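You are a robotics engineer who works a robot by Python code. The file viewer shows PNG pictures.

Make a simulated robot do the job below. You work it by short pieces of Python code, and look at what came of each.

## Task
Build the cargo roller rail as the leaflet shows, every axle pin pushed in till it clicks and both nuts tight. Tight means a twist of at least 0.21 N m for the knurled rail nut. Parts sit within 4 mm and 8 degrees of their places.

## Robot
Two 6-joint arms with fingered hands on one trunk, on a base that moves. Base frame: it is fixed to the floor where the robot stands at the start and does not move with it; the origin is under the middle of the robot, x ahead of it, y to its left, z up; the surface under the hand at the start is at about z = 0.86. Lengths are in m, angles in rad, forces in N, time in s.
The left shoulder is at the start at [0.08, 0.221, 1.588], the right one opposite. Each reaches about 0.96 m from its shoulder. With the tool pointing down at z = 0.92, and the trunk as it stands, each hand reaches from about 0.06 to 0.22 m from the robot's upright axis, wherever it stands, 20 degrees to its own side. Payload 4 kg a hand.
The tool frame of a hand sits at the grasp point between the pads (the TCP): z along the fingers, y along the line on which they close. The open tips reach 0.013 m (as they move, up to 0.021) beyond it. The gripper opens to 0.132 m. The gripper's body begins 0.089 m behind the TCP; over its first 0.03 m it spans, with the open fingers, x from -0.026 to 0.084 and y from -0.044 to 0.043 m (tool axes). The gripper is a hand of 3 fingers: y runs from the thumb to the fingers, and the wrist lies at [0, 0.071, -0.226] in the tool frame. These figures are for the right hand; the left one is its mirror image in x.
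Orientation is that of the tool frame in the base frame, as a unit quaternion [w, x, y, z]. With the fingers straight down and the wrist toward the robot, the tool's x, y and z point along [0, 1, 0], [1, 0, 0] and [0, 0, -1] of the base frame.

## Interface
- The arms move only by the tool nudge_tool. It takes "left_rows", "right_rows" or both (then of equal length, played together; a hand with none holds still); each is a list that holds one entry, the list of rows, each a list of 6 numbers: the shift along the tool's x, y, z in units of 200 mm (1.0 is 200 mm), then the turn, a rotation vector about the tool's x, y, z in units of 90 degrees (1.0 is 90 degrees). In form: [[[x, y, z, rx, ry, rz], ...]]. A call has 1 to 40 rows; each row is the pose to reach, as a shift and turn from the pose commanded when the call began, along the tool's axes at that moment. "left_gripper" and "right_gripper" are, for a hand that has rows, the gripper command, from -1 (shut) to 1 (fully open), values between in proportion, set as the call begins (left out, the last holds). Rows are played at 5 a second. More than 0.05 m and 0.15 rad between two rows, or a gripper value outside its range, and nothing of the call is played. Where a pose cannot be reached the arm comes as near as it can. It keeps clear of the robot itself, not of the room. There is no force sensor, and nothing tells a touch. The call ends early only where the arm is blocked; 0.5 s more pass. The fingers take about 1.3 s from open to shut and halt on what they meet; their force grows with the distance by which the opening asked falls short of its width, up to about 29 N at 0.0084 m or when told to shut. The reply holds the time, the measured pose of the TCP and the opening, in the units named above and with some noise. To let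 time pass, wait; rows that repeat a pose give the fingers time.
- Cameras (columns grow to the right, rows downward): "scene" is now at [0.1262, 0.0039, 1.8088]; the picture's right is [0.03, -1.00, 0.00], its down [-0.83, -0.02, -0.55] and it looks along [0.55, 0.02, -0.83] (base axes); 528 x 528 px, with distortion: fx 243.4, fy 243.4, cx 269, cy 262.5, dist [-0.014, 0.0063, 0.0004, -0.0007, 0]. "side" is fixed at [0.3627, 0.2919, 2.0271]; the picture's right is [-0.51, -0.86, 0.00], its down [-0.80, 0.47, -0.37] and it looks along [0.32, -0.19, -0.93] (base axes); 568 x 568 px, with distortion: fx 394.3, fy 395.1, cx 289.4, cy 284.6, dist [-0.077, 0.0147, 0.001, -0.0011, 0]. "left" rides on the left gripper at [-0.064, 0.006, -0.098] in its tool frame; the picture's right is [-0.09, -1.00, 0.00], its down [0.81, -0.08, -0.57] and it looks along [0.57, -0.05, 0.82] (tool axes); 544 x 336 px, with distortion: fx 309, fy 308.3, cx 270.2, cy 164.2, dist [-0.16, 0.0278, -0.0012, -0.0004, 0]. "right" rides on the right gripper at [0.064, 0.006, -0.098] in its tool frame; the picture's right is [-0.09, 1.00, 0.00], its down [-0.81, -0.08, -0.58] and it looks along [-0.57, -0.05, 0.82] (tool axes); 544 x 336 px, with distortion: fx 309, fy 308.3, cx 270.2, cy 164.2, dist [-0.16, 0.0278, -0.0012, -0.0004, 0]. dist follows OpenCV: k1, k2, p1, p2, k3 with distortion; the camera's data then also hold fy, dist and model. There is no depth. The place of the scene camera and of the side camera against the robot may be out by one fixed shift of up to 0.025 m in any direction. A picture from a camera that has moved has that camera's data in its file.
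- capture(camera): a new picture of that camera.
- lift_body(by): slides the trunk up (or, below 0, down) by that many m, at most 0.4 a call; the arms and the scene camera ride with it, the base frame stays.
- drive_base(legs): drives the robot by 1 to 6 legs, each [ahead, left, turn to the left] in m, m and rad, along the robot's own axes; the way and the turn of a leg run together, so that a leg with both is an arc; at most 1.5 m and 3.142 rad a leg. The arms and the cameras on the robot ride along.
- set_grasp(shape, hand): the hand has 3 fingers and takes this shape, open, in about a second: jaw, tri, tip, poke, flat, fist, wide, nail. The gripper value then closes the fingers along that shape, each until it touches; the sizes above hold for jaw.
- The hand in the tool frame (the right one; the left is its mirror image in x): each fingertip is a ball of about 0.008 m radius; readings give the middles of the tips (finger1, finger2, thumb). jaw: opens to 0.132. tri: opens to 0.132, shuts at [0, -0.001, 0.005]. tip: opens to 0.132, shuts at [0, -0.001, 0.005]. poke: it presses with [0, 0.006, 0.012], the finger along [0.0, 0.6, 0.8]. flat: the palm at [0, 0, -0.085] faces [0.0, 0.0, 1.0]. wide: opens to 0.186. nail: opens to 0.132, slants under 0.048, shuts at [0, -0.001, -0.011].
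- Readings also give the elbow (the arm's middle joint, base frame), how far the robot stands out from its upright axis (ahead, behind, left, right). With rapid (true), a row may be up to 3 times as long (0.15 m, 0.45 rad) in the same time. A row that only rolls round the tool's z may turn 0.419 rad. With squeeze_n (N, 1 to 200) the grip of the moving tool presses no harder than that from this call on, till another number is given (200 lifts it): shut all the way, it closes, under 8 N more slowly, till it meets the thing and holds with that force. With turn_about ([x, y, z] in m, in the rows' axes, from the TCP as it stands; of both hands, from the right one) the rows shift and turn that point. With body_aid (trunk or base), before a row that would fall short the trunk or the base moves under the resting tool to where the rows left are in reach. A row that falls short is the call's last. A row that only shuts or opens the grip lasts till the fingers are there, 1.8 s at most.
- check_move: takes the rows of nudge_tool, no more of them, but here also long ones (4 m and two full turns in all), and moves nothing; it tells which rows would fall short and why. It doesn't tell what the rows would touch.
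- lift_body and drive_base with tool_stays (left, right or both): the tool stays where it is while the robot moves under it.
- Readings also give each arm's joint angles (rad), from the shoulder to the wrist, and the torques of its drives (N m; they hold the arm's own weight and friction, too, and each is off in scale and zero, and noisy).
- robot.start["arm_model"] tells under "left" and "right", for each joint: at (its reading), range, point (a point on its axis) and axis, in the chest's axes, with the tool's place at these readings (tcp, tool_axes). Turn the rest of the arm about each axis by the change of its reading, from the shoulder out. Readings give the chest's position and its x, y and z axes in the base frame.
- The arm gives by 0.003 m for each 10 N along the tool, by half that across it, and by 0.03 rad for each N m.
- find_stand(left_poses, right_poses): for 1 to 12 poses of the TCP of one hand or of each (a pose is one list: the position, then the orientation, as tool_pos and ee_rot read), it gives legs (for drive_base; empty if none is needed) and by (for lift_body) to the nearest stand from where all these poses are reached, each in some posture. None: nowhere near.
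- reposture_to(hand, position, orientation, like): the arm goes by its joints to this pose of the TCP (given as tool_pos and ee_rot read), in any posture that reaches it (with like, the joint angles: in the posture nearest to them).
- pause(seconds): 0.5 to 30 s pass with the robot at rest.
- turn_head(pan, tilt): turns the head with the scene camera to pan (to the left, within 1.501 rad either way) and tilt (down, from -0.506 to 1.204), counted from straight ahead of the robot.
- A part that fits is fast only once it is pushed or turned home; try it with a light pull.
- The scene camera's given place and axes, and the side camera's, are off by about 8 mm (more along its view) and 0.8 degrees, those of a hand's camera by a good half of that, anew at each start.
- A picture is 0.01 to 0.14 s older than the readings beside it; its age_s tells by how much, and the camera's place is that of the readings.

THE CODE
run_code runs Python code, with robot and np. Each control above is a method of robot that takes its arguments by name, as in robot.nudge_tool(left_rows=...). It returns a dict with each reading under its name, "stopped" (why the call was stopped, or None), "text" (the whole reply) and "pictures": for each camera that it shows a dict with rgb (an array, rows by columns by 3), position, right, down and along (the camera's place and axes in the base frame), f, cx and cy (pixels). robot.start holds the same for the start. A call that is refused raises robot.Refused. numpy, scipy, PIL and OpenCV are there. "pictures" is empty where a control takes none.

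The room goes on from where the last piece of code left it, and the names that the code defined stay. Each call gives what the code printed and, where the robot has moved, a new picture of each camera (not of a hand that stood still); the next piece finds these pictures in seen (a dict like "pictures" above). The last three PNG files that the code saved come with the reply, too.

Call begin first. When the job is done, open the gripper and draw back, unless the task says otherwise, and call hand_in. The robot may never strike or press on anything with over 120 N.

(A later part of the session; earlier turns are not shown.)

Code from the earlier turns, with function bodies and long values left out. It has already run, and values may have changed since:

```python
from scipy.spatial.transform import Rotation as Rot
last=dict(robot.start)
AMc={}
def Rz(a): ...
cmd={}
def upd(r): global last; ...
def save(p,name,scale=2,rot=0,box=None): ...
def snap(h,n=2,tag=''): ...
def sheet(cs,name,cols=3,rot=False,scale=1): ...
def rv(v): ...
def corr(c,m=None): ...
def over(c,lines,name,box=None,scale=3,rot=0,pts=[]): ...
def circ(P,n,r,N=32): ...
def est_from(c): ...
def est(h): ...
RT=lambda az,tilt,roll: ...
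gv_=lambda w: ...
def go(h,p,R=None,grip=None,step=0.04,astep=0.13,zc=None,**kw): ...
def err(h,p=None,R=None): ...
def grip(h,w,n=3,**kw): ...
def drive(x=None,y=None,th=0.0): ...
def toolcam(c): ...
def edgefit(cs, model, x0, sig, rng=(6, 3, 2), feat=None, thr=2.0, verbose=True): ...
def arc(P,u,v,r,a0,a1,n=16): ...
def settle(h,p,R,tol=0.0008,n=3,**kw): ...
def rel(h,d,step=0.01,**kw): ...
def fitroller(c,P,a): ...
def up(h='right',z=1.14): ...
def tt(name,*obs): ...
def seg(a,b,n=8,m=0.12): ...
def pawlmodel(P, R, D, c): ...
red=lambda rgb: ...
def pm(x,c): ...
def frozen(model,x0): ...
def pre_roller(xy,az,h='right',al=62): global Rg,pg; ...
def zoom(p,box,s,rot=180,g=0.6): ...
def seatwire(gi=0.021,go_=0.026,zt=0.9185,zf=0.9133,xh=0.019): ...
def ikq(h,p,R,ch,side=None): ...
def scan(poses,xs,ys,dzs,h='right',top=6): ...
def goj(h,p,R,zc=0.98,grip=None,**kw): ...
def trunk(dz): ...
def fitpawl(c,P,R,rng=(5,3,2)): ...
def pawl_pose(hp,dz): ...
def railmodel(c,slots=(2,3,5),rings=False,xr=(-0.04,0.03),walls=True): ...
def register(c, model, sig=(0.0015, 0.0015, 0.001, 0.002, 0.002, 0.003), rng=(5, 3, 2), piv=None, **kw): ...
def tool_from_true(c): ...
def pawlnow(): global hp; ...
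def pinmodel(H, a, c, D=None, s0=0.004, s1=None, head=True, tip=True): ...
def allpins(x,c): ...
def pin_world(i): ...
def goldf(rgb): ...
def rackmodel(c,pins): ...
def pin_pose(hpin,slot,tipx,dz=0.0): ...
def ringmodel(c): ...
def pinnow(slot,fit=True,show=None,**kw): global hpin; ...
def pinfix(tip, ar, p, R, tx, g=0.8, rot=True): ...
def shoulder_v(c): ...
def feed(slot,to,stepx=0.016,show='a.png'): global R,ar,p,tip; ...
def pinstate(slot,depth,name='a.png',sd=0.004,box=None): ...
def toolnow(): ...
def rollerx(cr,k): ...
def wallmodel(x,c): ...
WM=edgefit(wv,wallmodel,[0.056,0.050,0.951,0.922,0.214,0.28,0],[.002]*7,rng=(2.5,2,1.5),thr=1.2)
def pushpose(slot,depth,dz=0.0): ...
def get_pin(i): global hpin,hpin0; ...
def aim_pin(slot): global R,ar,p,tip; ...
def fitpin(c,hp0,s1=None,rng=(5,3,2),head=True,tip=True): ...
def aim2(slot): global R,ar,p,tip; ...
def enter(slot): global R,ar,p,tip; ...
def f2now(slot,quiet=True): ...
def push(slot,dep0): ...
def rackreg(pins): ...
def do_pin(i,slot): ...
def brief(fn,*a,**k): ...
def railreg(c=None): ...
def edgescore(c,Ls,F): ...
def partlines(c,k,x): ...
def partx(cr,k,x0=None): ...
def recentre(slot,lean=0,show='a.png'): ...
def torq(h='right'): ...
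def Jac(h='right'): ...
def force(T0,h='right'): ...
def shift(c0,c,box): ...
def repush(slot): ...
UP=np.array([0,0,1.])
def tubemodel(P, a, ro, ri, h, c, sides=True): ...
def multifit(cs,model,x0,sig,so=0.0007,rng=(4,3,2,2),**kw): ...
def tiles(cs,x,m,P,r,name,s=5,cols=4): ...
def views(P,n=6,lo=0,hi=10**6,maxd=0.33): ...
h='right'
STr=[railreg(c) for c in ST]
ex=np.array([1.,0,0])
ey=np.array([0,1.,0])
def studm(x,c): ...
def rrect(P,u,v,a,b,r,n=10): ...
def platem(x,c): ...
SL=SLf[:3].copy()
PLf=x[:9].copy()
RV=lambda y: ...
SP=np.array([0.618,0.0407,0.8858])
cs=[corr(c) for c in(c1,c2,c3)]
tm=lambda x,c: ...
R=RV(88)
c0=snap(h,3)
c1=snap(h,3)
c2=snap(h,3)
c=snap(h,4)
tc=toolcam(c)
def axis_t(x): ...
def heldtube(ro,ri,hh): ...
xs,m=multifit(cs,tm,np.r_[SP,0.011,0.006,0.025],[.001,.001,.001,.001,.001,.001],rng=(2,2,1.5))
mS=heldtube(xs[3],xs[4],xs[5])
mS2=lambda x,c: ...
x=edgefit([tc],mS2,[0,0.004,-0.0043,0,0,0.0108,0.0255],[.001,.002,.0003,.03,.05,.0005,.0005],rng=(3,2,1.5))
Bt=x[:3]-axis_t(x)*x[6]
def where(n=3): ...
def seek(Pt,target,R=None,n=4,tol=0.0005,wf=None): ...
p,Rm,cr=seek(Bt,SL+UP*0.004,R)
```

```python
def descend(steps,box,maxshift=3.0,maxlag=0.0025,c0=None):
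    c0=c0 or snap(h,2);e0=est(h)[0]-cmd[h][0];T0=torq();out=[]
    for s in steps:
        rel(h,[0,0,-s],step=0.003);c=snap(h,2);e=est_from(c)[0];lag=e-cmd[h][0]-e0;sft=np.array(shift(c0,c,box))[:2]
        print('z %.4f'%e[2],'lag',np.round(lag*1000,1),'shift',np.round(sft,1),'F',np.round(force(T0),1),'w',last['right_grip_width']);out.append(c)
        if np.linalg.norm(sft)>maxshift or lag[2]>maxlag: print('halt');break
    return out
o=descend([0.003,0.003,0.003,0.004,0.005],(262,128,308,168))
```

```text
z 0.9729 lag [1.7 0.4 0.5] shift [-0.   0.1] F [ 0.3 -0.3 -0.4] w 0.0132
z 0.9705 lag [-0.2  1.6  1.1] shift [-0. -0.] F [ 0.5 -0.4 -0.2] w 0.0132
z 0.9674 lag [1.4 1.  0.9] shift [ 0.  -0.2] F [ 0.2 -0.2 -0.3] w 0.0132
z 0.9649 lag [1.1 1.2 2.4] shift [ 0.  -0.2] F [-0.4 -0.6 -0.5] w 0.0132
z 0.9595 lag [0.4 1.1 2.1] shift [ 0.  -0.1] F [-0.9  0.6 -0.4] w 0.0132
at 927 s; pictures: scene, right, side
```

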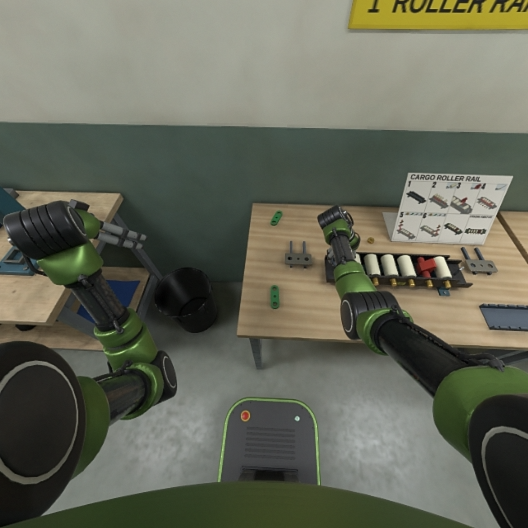

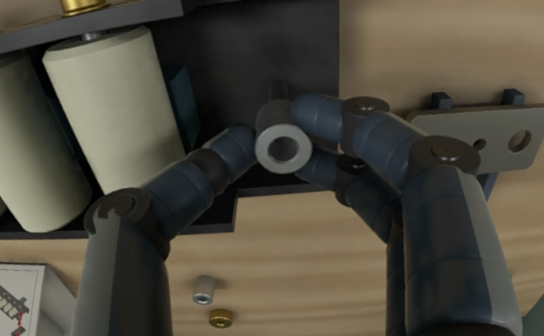

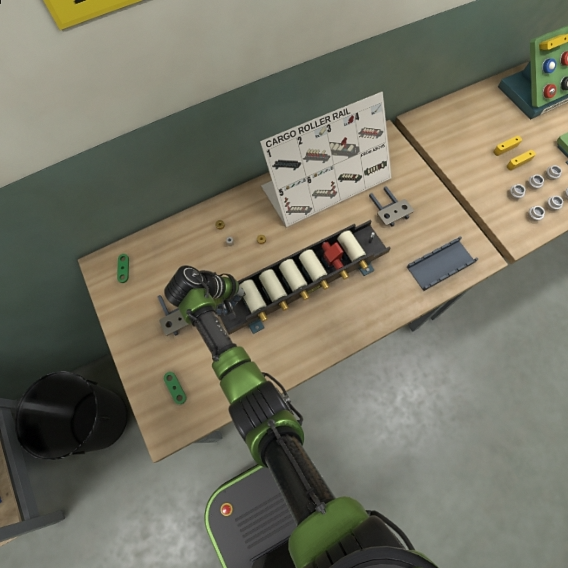

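```python
o=descend([0.008,0.008,0.008,0.008,0.006,0.003,0.002,0.002],(262,128,308,168),maxshift=4,maxlag=0.004)
save(o[-1],'a.png',3)
```

```text
z 0.9528 lag [0.3 1.2 1.2] shift [-0.5  0.3] F [-1.   0.6 -0.7] w 0.0131
z 0.9433 lag [ 0.5 -1.  -0.2] shift [-0.6  0.1] F [-1.2  0.9 -1. ] w 0.0131
z 0.9340 lag [ 1.1  0.2 -1.5] shift [-0.3  0.2] F [-1.5  1.  -1.1] w 0.0131
z 0.9280 lag [-0.  -0.3  0.5] shift [-0.  -0.3] F [-1.6  0.4 -0.2] w 0.0131
z 0.9218 lag [1.2 0.2 0.3] shift [ 0.1 -0.1] F [-1.7  0.5 -0.4] w 0.0133
z 0.9190 lag [-0.9 -0.7  0.5] shift [-0.7 -0. ] F [-1.6  0.6 -0.4] w 0.0136
z 0.9164 lag [ 0.3 -0.3 -0.1] shift [-0.8  0.1] F [-1.6 -0.5 -0.5] w 0.0136
z 0.9156 lag [1.3 0.4 1.1] shift [-0.8  0.7] F [-1.5  0.2 -3.4] w 0.0137
at 934 s; pictures: scene, right, side, a.png
```

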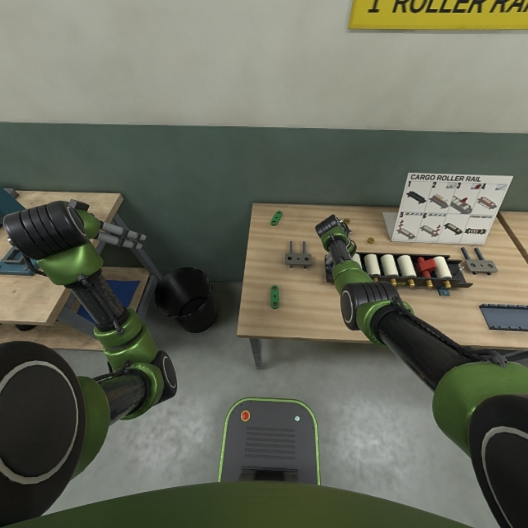

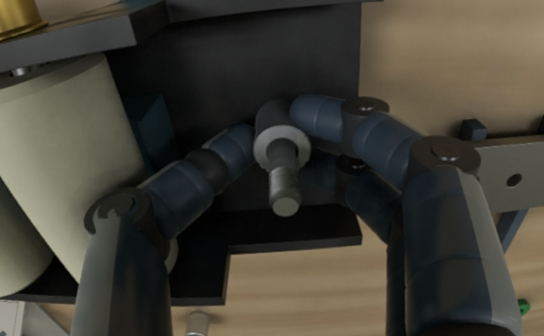

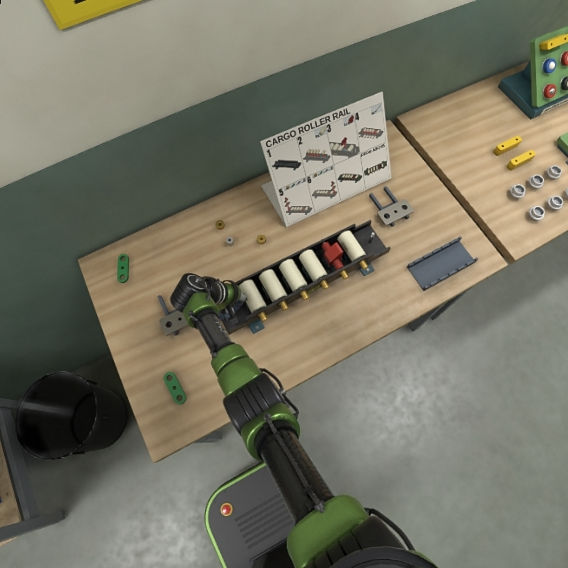

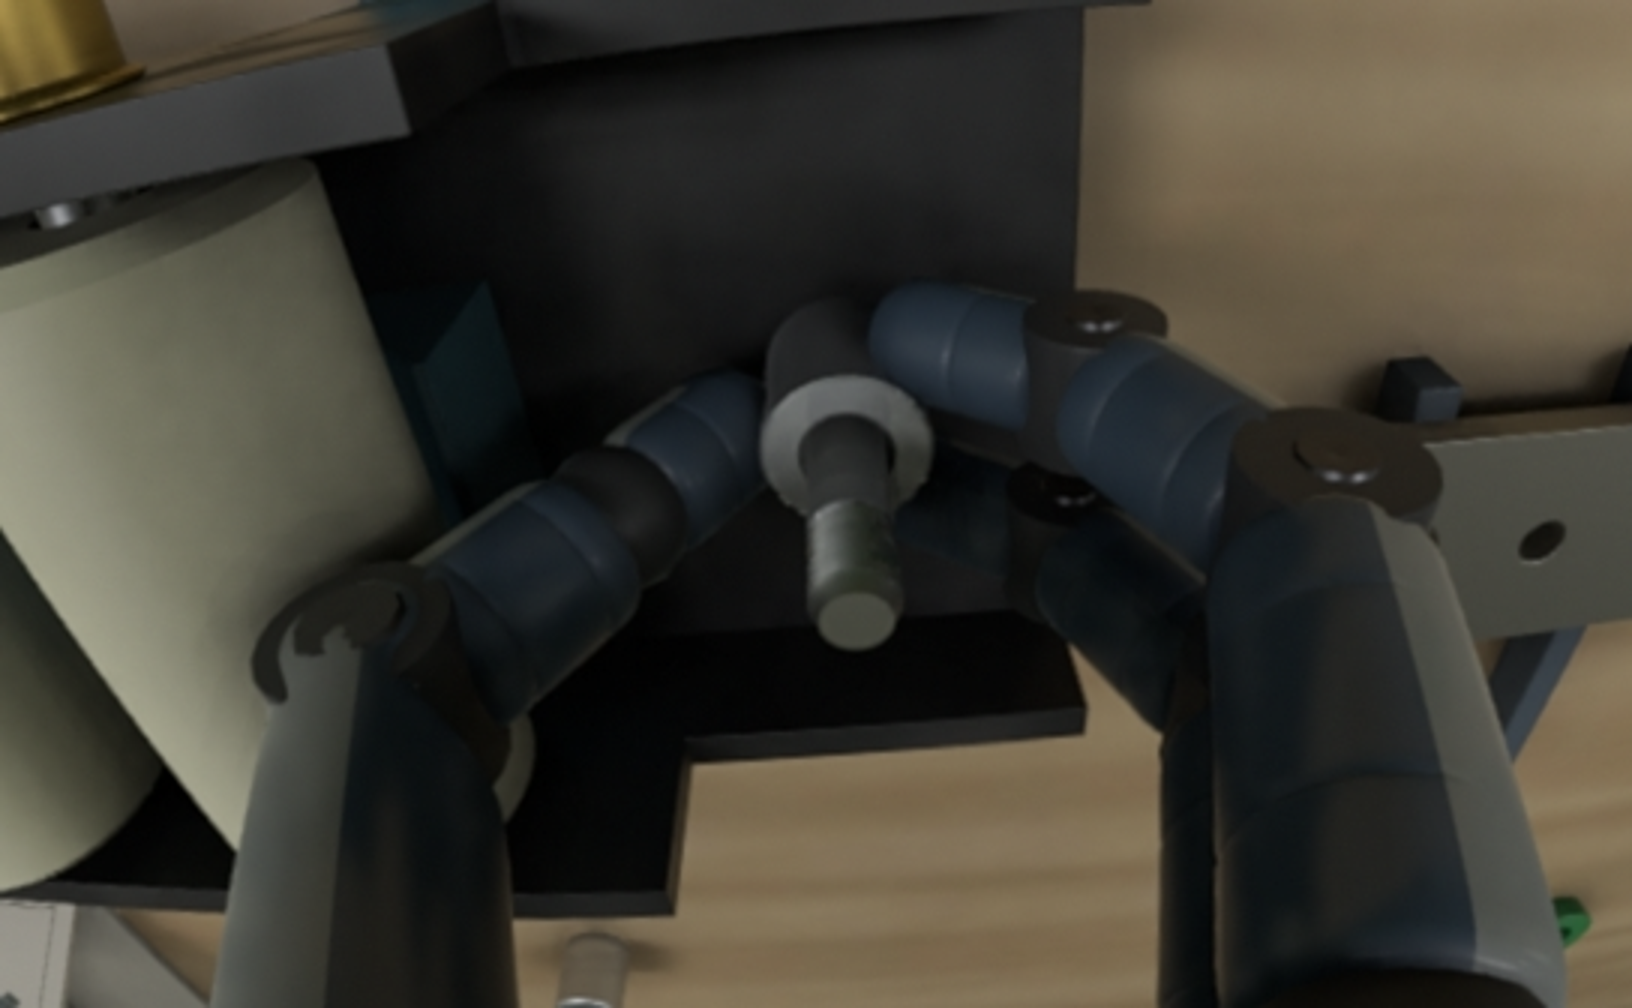

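```python
print(grip(h,0.028,4))
rel(h,[0,0,0.07],step=0.012);upd(robot.pause(seconds=0.5))
p,Rm,cr=where()
xs_=edgefit([cr],lambda x,c:tubemodel(np.r_[SL[:2]+x[:2],x[2]],UP,0.0108,0.0061,0.0256,c),[0,0,0.92],[.0004,.0004,.002],rng=(3,2));print(xs_)
over(cr,tubemodel(np.r_[SL[:2]+xs_[:2],xs_[2]],UP,0.0108,0.0061,0.0256,cr),'a.png',(200,20,360,150),6)
print('roller1',partx(cr,0)[0])
```

```text
0.028

fit n 61 med px 0.22 inl 0.87
[-0.0016 -0.0002  0.9232]
roller1 -0.00020000000000001007
at 938 s; pictures: scene, right, side, a.png
```

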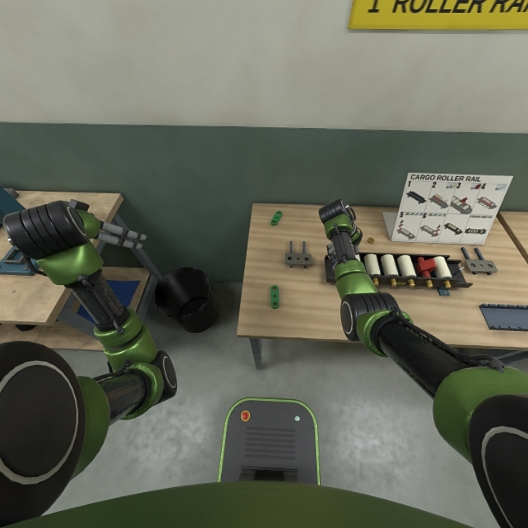

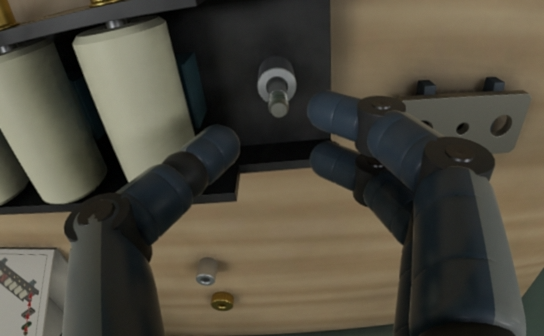

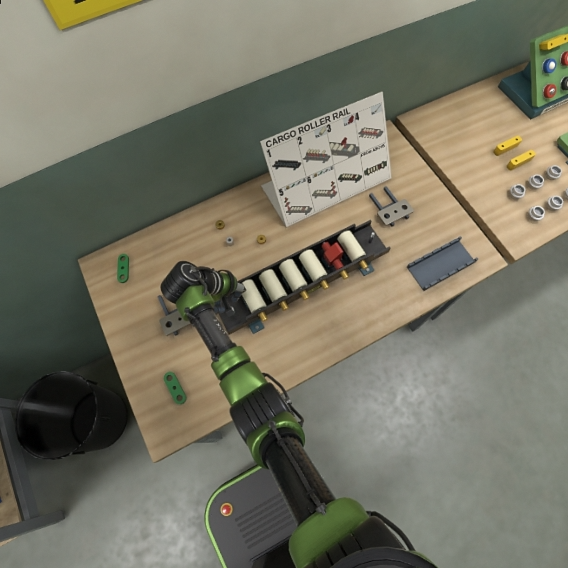

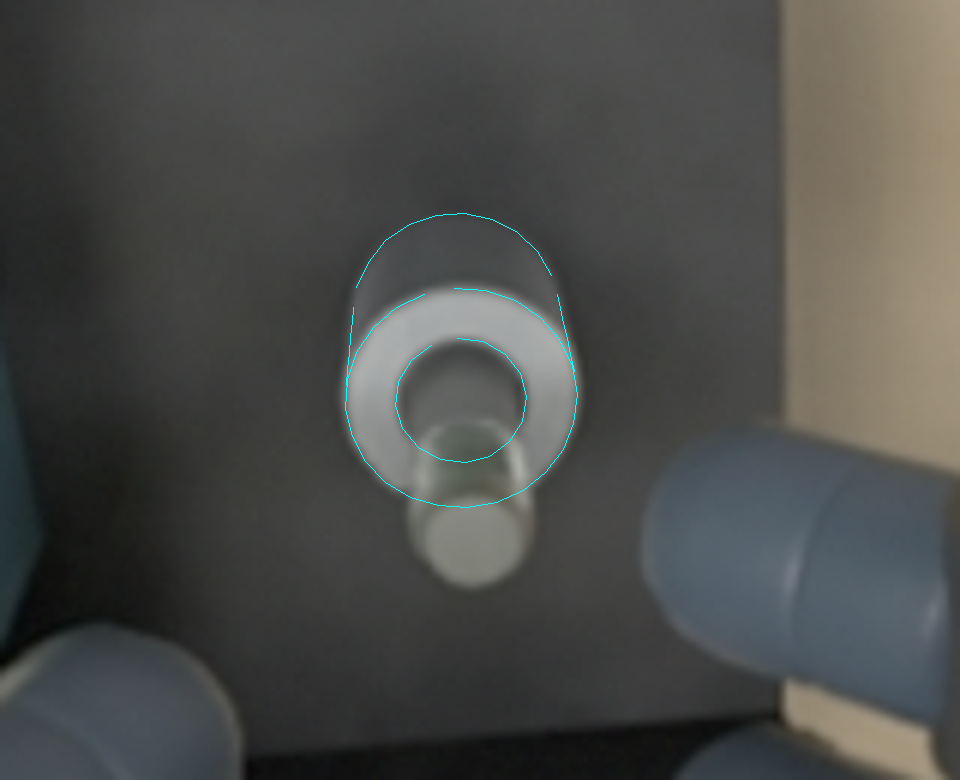

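```python
PL=PLf[:3].copy()
print('upper');scan([(PL+[0,0,0.002],RV(268)),(PL+[0,0,0.11],RV(268)),(SL+[0,0,0.04],RV(223)),(SL+[0,0,0.04],RV(178)),(SL+[0,0,-0.022],RV(178))],[0.1,0.14,0.18],[0.62,0.68,0.74,0.8],[-0.02,-0.06,-0.1])
print('link');G2=np.array([0.634,0.531,0.8666]);scan([(G2,RV(276)),(G2+[0,0,0.12],RV(276)),(SL+[0,0,0.04],RV(268)),(SL+[0,0,-0.022],RV(268))],[0,0.05,0.1],[0.55,0.62,0.68,0.74],[-0.02,-0.06,-0.1])
print(AMc['right']['rng'])
```

```text
upper
(np.float64(0.24), 0.18, 0.68, -0.06, 'elbow z 1.17', [0.18, 0.62, 0.0, 0.65, 0.7, -1.43, 1.27])
(np.float64(0.19), 0.14, 0.68, -0.1, 'elbow z 1.14', [0.17, 0.77, 0.0, 0.5, 0.7, -1.42, 1.28])
(np.float64(0.19), 0.18, 0.68, -0.1, 'elbow z 1.13', [0.18, 0.55, 0.0, 0.88, 0.69, -1.56, 1.38])
(np.float64(0.17), 0.18, 0.74, -0.06, 'elbow z 1.18', [0.28, 0.71, 0.0, 0.47, 0.68, -1.43, 1.14])
(np.float64(0.14), 0.18, 0.74, -0.1, 'elbow z 1.14', [0.28, 0.61, 0.0, 0.78, 0.67, -1.59, 1.27])
(np.float64(0.12), 0.18, 0.8, -0.1, 'elbow z 1.15', [0.38, 0.72, 0.0, 0.59, 0.65, -1.58, 1.14])

link
(np.float64(0.29), 0.1, 0.55, -0.06, 'elbow z 1.18', [-0.28, 0.31, 0.0, 1.1, 0.71, -1.34, 1.6])
(np.float64(0.25), 0.1, 0.62, -0.06, 'elbow z 1.17', [-0.13, 0.27, 0.0, 1.17, 0.7, -1.45, 1.51])
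(np.float64(0.21), 0.05, 0.55, -0.1, 'elbow z 1.16', [-0.25, 0.45, 0.0, 1.02, 0.7, -1.4, 1.62])
(np.float64(0.21), 0.1, 0.55, -0.02, 'elbow z 1.22', [-0.28, 0.36, 0.0, 0.9, 0.74, -1.23, 1.5])
(np.float64(0.2), 0.1, 0.55, -0.1, 'elbow z 1.14', [-0.28, 0.29, 0.0, 1.25, 0.69, -1.44, 1.69])
(np.float64(0.16), 0.1, 0.62, -0.1, 'elbow z 1.13', [-0.13, 0.24, 0.0, 1.31, 0.7, -1.55, 1.59])

[[-1.8675  1.8675]
 [-1.1519  2.1642]
 [ 0.      0.    ]
 [ 0.0349  2.5656]
 [-2.8623  2.8623]
 [-2.0071  2.0071]
 [-3.002   3.002 ]]
at 938 s; pictures: none, as the robot has not moved
```

```python
go(h,np.r_[cmd[h][0][:2],1.07],RV(95),grip=1.0,squeeze_n=20)
up(h,1.14)
drive(0.175,0.68)
print(cmd[h][0])
goj(h,[0.80,0.42,1.14],RT(0,30,-90),zc=1.0);err(h)
trunk(-0.06)
go(h,PL+[0,0,0.11],RV(268),zc=0.96);err(h)
```

```text
drive None [0.1755, 0.6776, -0.036] [0.175, 0.6765, 1.5385]
[0.822  0.4181 1.1398]
right at [0.8    0.4203 1.139 ] err mm [ 0.   0.3 -1. ] deg [ 0.14  0.17 -0.05] w 0.1305 q [ 0.2   0.28  0.    1.84  0.81 -1.73  1.44]
lift None [0.1748, 0.6776, 1.529]
right at [0.8145 0.4268 0.9894] err mm [ 1.5 -1.7  0.5] deg [-0.12 -0.21 -0.11] w 0.1305 q [ 0.14  0.55  0.    1.1   0.7  -1.71  1.51]
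at 954 s; pictures: scene, right, left, side
```

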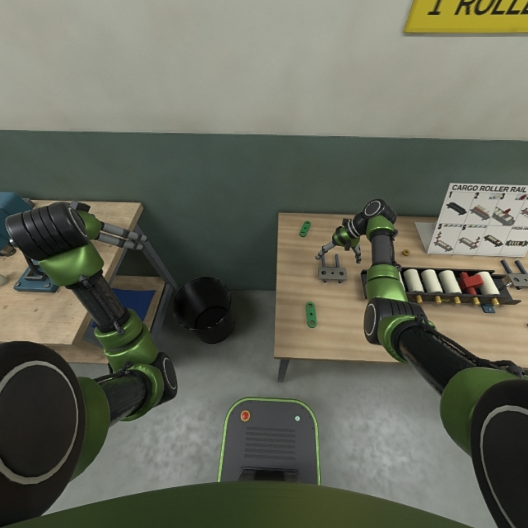

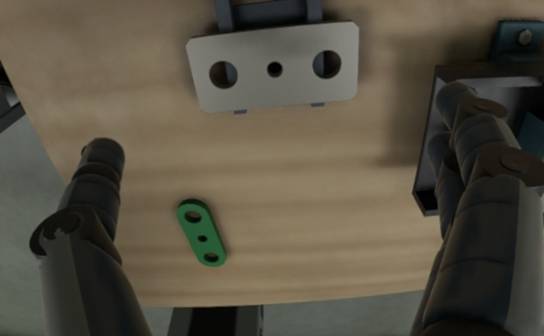

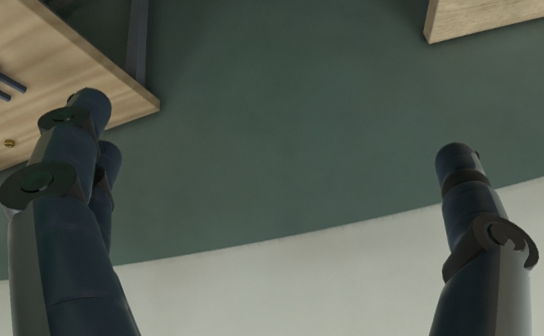

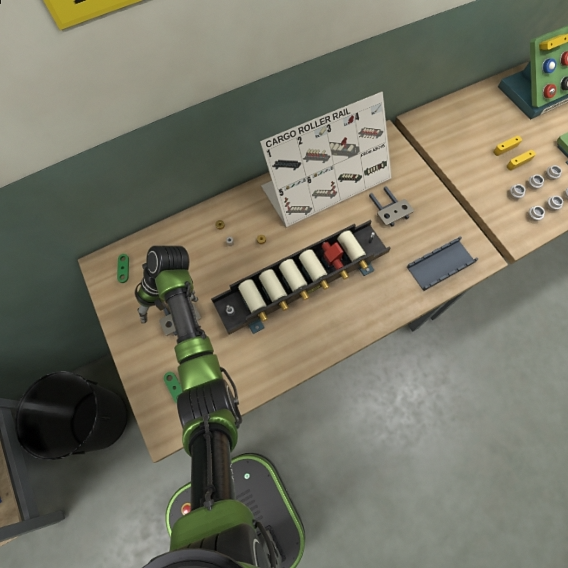

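```python
PV=[snap(h,3)]
for dp,y in[([0,0,0.045],250),([-0.03,0,0.03],268),([0,0,0.03],268)]:
    go(h,PL+dp,RV(y));upd(robot.pause(seconds=0.5));PV.append(snap(h,3))
cs=[corr(c) for c in PV]+STr[2:]
x,m=multifit(cs,platem,PLf,[.002,.002,.002,3,.003,.003,.001,.002,.003],rng=(4,3,2,2));print(np.round(x,4));PLf=x[:9].copy()
def platebox(x,c,t=0.006):
    P=x[:3];u=Rz(x[3])@ex;v=Rz(x[3])@ey;a,b=x[4:6]
    return rrect(P,u,v,a,b,0.006)+rrect(P-UP*t,u,v,a,b,0.006)
xx=x[:9].copy();xx[:3]+=x[9+9:9+12]
over(cs[3],platebox(xx,cs[3])+platem(xx,cs[3]),'a.png',(100,40,450,220),5);over(cs[3],[],'b.png',(100,40,450,220),5)
```

```text
fit n 683 med px 0.22 inl 0.93
[ 0.8121  0.4265  0.8826 88.1177  0.0581  0.028   0.0055  0.0101  0.0362 -0.0001 -0.0014  0.0003 -0.0015 -0.0006  0.0006  0.0003  0.0003 -0.0003  0.0032
  0.0005  0.0009  0.     -0.0002 -0.0012 -0.0001  0.0001 -0.0016]
at 958 s; pictures: scene, right, side, a.png, b.png
```

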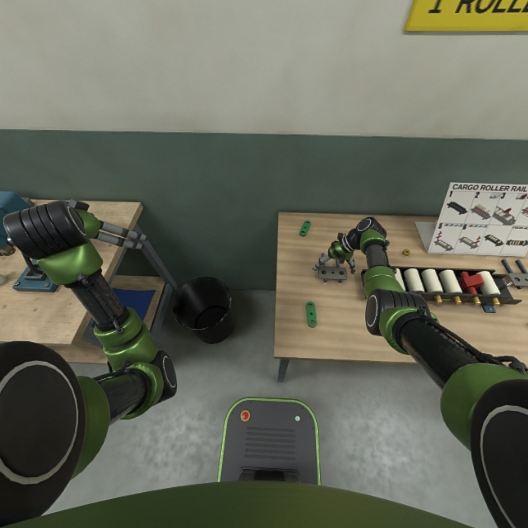

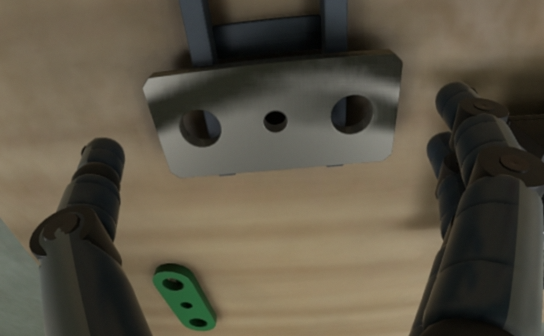

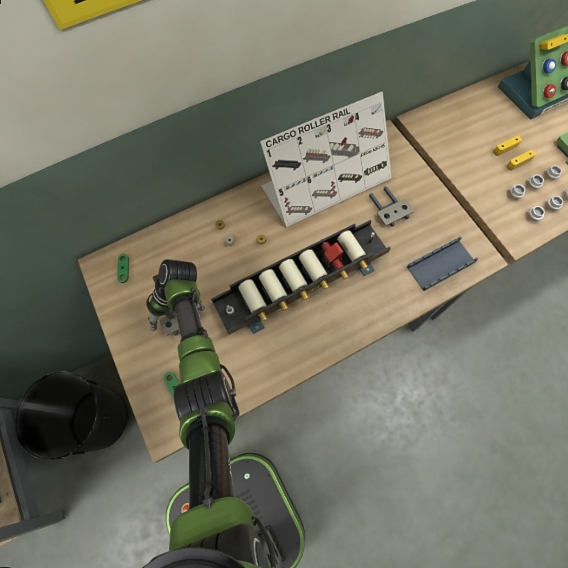

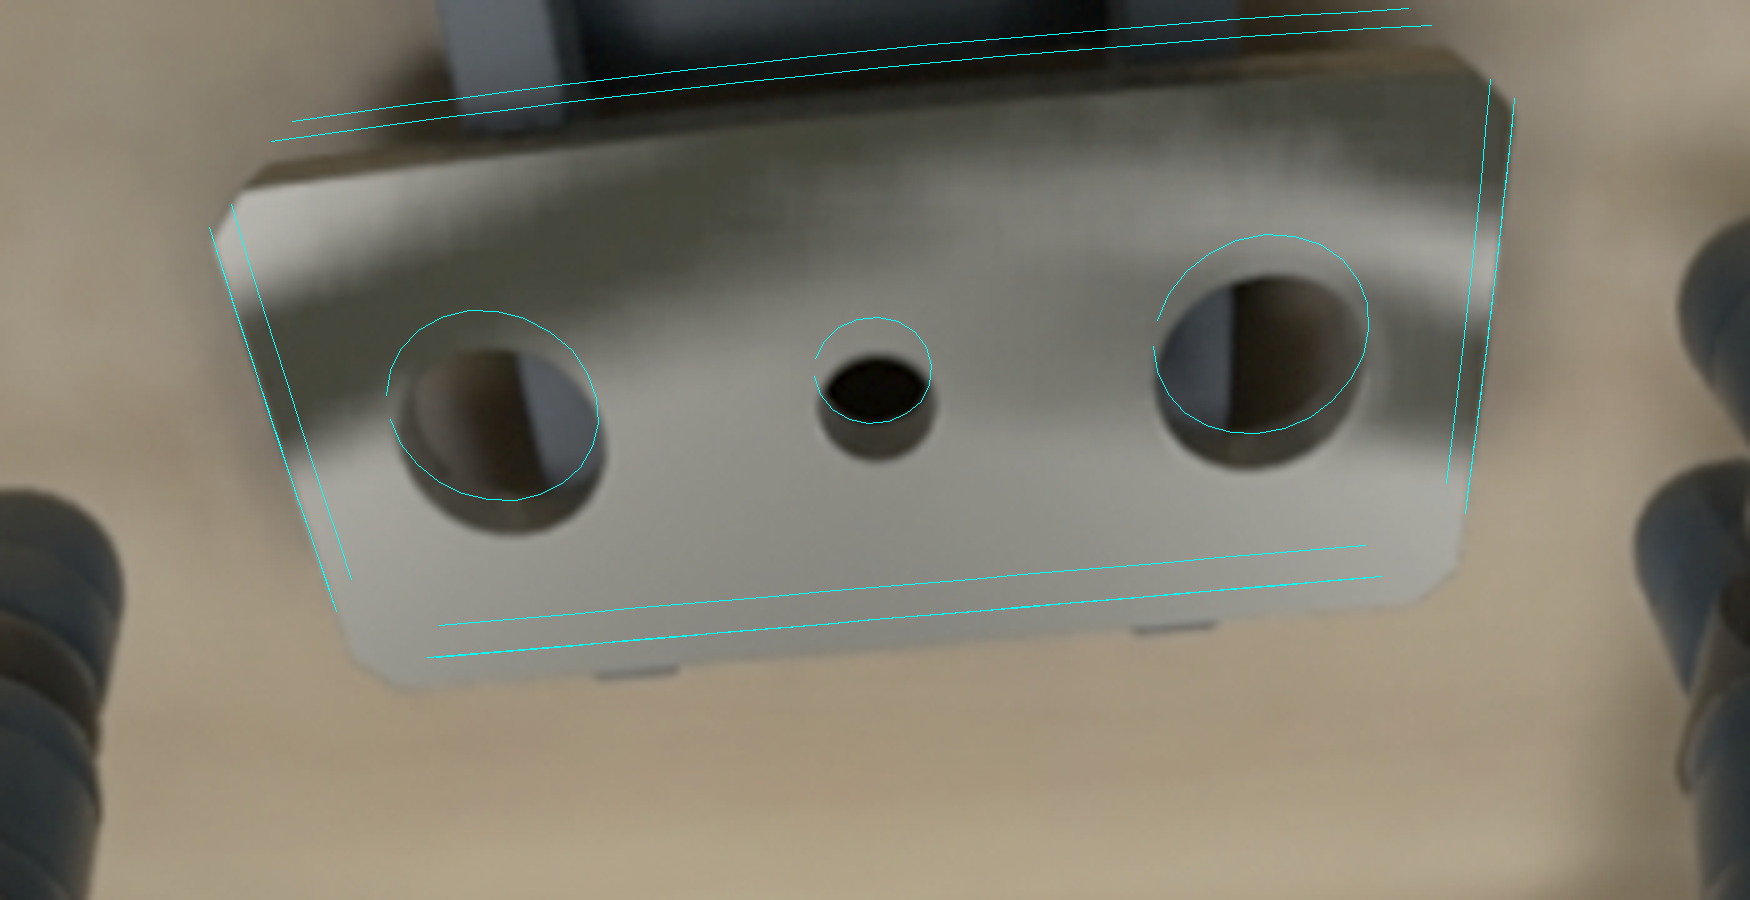

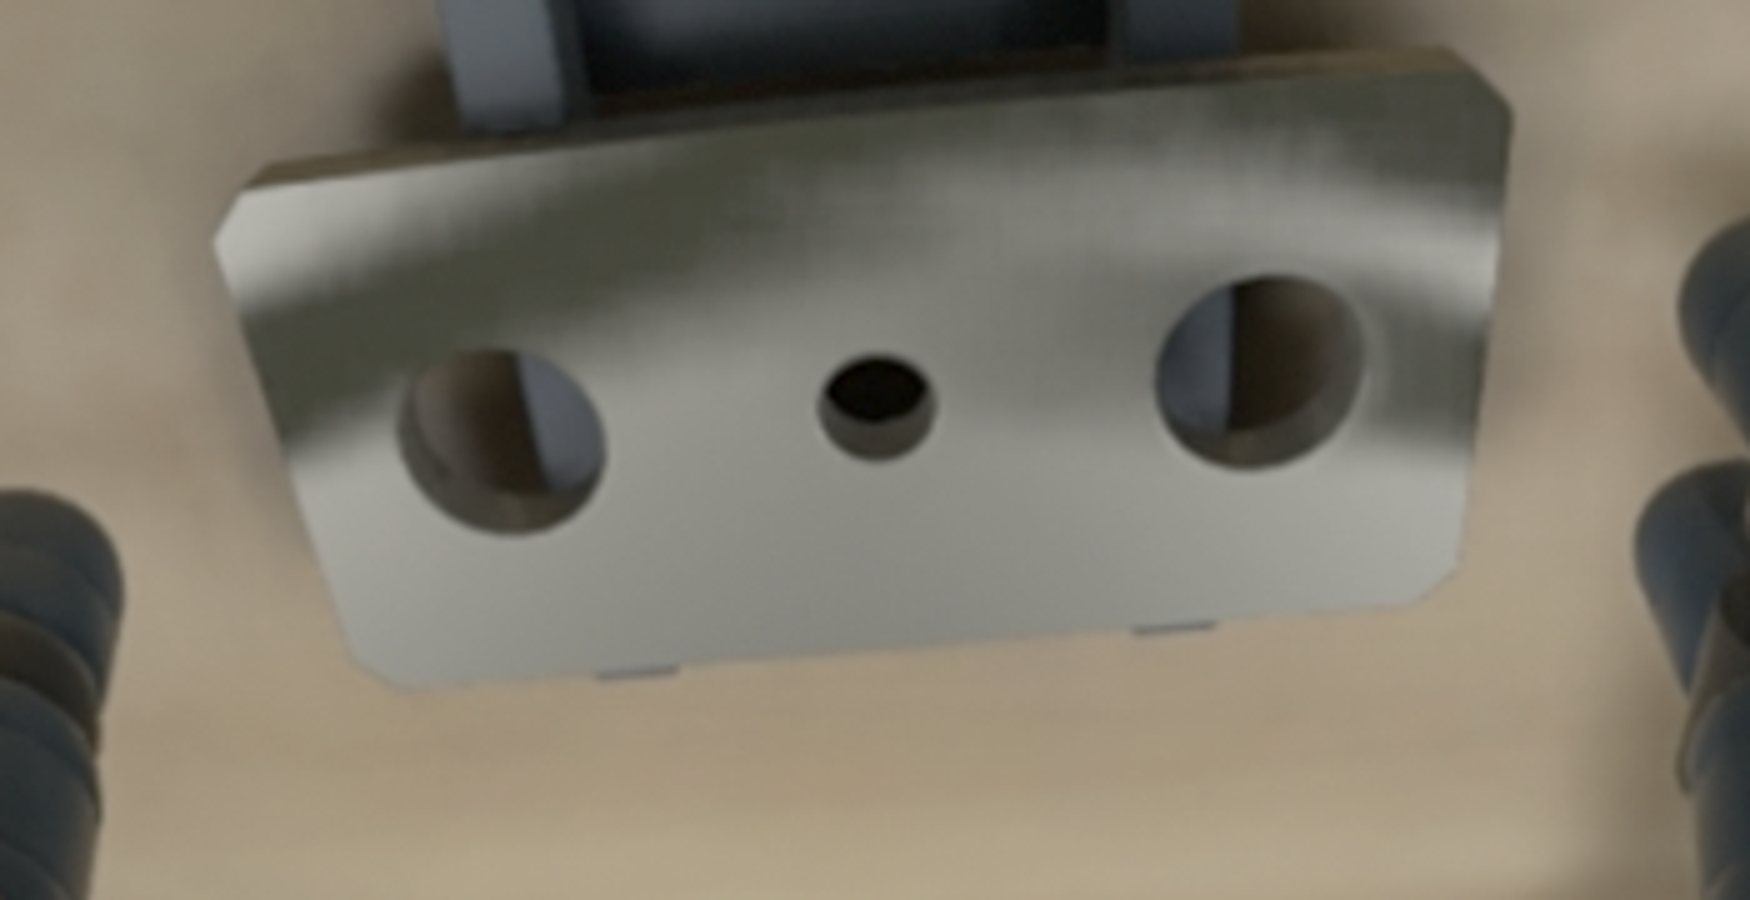

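```python
def platefull(P,u,v,n,c,a=0.058,b=0.028,r0=0.0055,r1=0.010,d=0.036,t=0.008,bottom=True):
    L=[]
    for Q,r,k in((P,r0,18),(P+d*u,r1,24),(P-d*u,r1,24)):
        L.append(arc(Q,u,v,r,0,360-360/k,k))
        if bottom:
            dd=Q-c['position'];dd-=n*(dd@n);dd/=np.linalg.norm(dd);L.append(arc(Q-n*t,dd,np.cross(n,dd),r,-40,40,6))
    for s in(1,-1):
        for nn,tt_,hw,hl in((v,u,b,a),(u,v,a,b)):
            Q=P+s*hw*nn;L.append(seg(Q-(hl-0.006)*tt_,Q+(hl-0.006)*tt_,20,0.02))
    return L
pm=lambda x,c:platefull(x[:3],Rz(x[3])@ex,Rz(x[3])@ey,UP,c,*x[4:10])
x0=np.r_[0.8115,0.4265,0.8826,88.1,0.058,0.028,0.0055,0.010,0.036,0.008]
x,m=multifit(cs,pm,x0,[.002,.002,.002,3,.003,.003,.001,.002,.003,.003],rng=(4,2,1.5,1.5));print(np.round(x[:10],4));print(np.round(x[10:].reshape(-1,3)*1000,1));PLf=x[:10].copy()
over(cs[3],m(x,cs[3]),'a.png',(100,40,450,220),5)
tiles(cs,x,m,x[:3],100,'b.png',s=3,cols=3)
```

```text
fit n 962 med px 0.23 inl 0.96
[ 0.8117  0.4259  0.8825 88.1437  0.0581  0.028   0.0055  0.0101  0.0362  0.0077]
[[ 0.2 -0.7  0.2]
 [-1.2  0.   0.7]
 [ 0.6  0.9 -0.2]
 [-0.3  1.3  1. ]
 [ 0.  -0.1 -0.4]
 [ 0.  -0.2 -0.6]]
at 958 s; pictures: a.png, b.png
```

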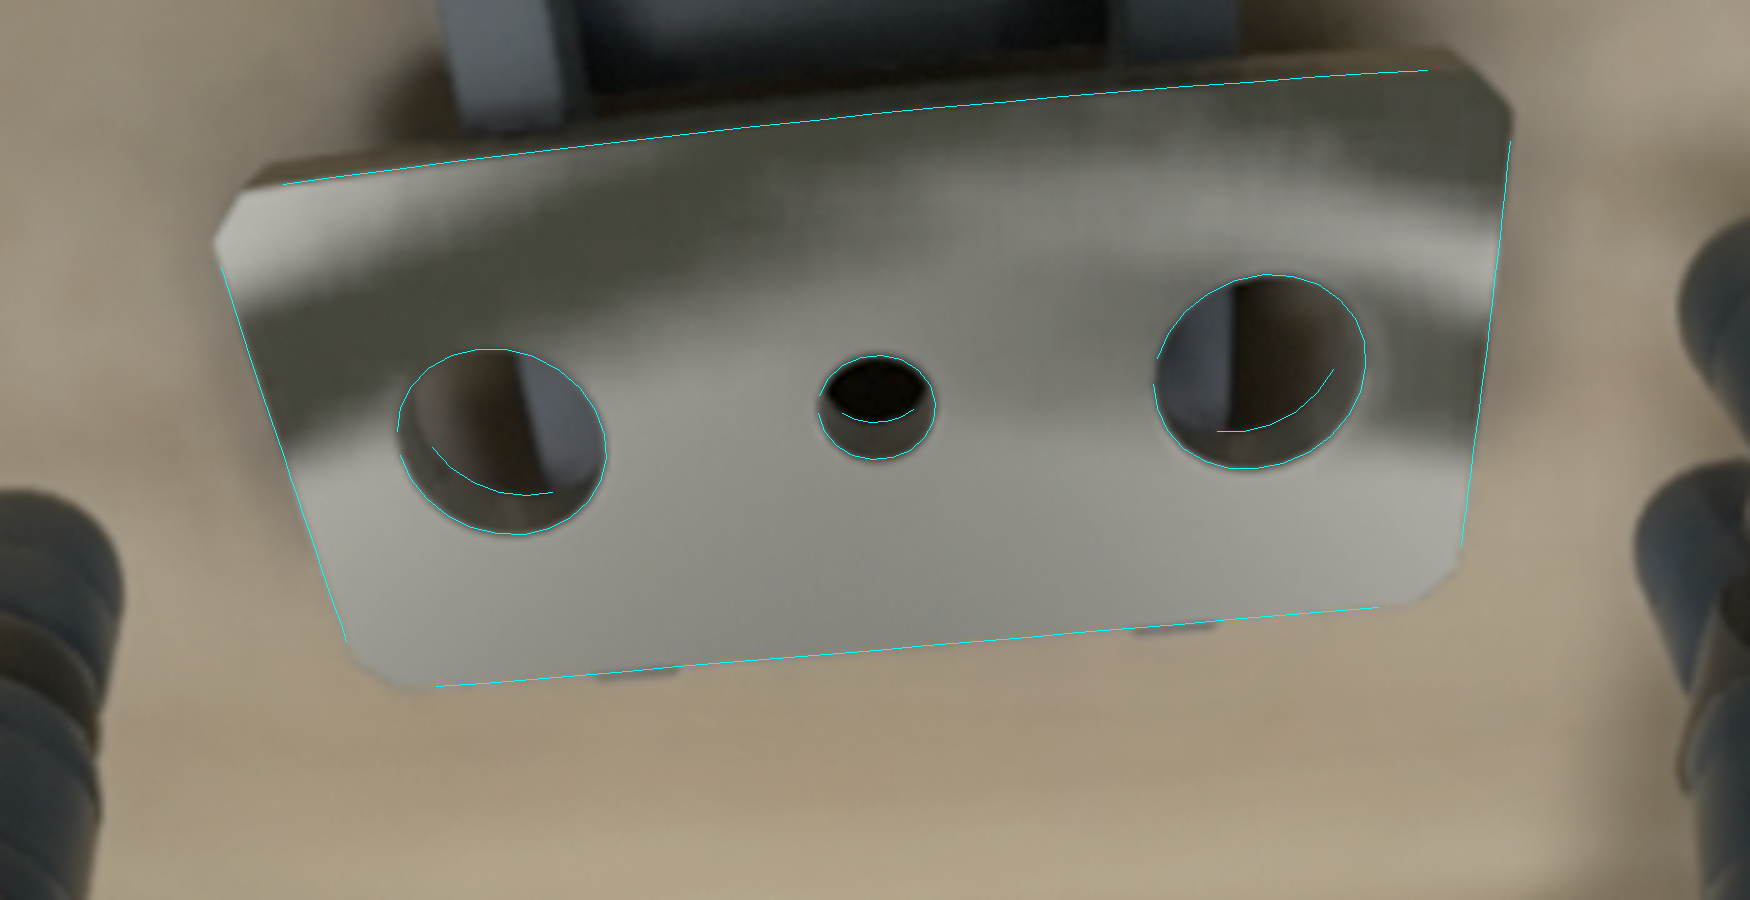

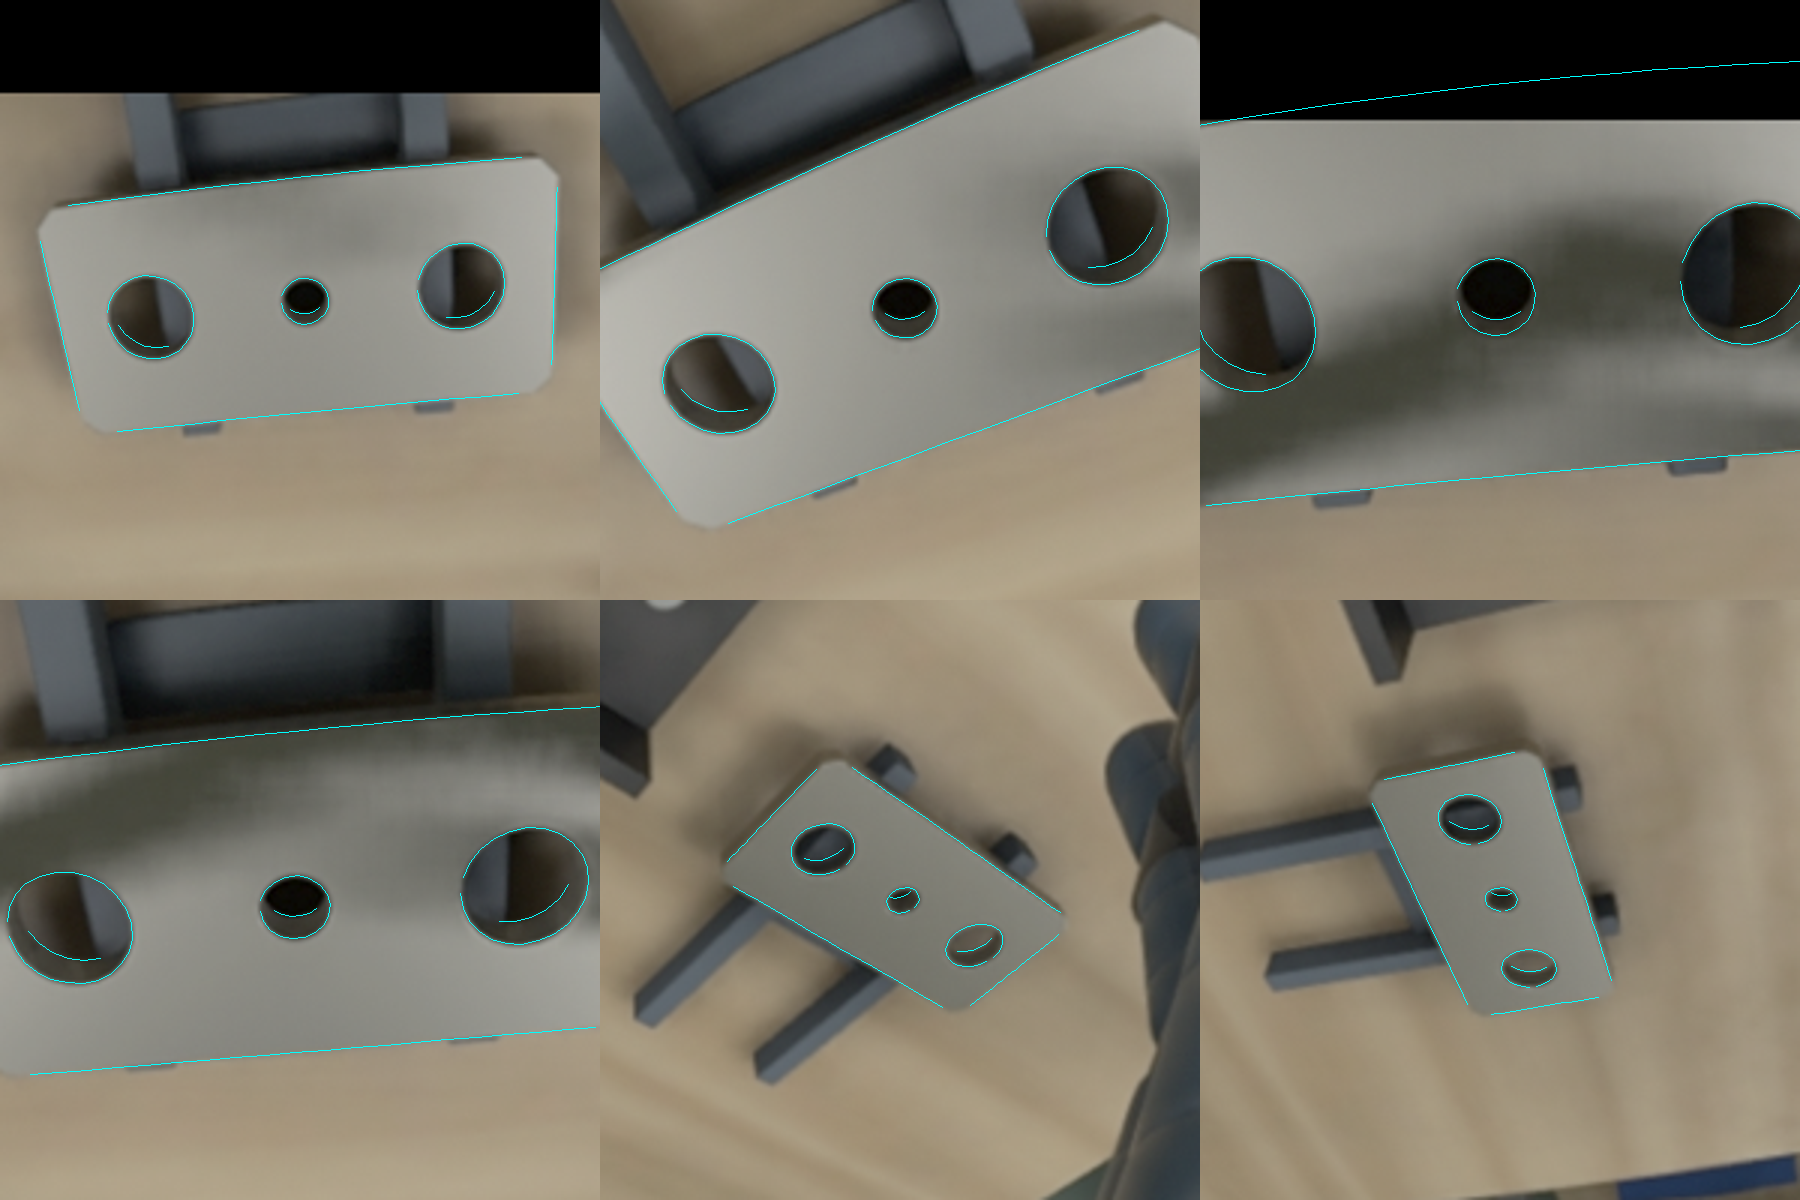

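```python
def plate_t(x,c):
    Rr=rv(np.array([x[3],x[4],0]))@Rz(x[5]);return platefull(x[:3],Rr@ey,Rr@ex,-Rr@UP,c)
def fit_t(c,model,x0,sig,rng=(4,2,1.5),**kw):
    tc=toolcam(c);x=brief(edgefit,[tc],model,x0,sig,rng=rng,verbose=False,**kw) if 0 else edgefit([tc],model,x0,sig,rng=rng,**kw);return x,tc
def pred_t(c,P):
    p,R=est_from(c);return R.T@(P-p)
PL=PLf[:3].copy();R=RV(268.1);p=PL+[0,0.001,0.001]
go(h,p+[0,0,0.022],R);upd(robot.pause(seconds=0.5));c=snap(h,3)
x,tc=fit_t(c,plate_t,np.r_[pred_t(c,PL),0,0,0],[.002,.002,.002,.005,.005,1]);print(np.round(x,4))
d=R@(x[:3]-[0,0,0.001]);print(d)
go(h,cmd[h][0]+d,R,step=0.008);upd(robot.pause(seconds=0.5));c=snap(h,3)
x,tc=fit_t(c,plate_t,np.r_[0,0,0.001,0,0,0],[.002,.002,.002,.005,.005,1]);print(np.round(x,4),last['right_fingertips'])
over(tc,plate_t(x,tc),'a.png',None,3)
```

```text
fit n 166 med px 0.24 inl 0.87
[ 0.     -0.      0.0231  0.0007 -0.0065 -0.18  ]
[ 0.      0.     -0.0221]
fit n 167 med px 0.24 inl 0.90
[-0.0002 -0.0003  0.0009 -0.0014 -0.0041 -0.2715] [[0.0119, 0.0745, 0.0051], [-0.0118, 0.0742, 0.0051], [-0.0005, -0.0756, 0.0041]]
at 962 s; pictures: scene, right, side, a.png
```

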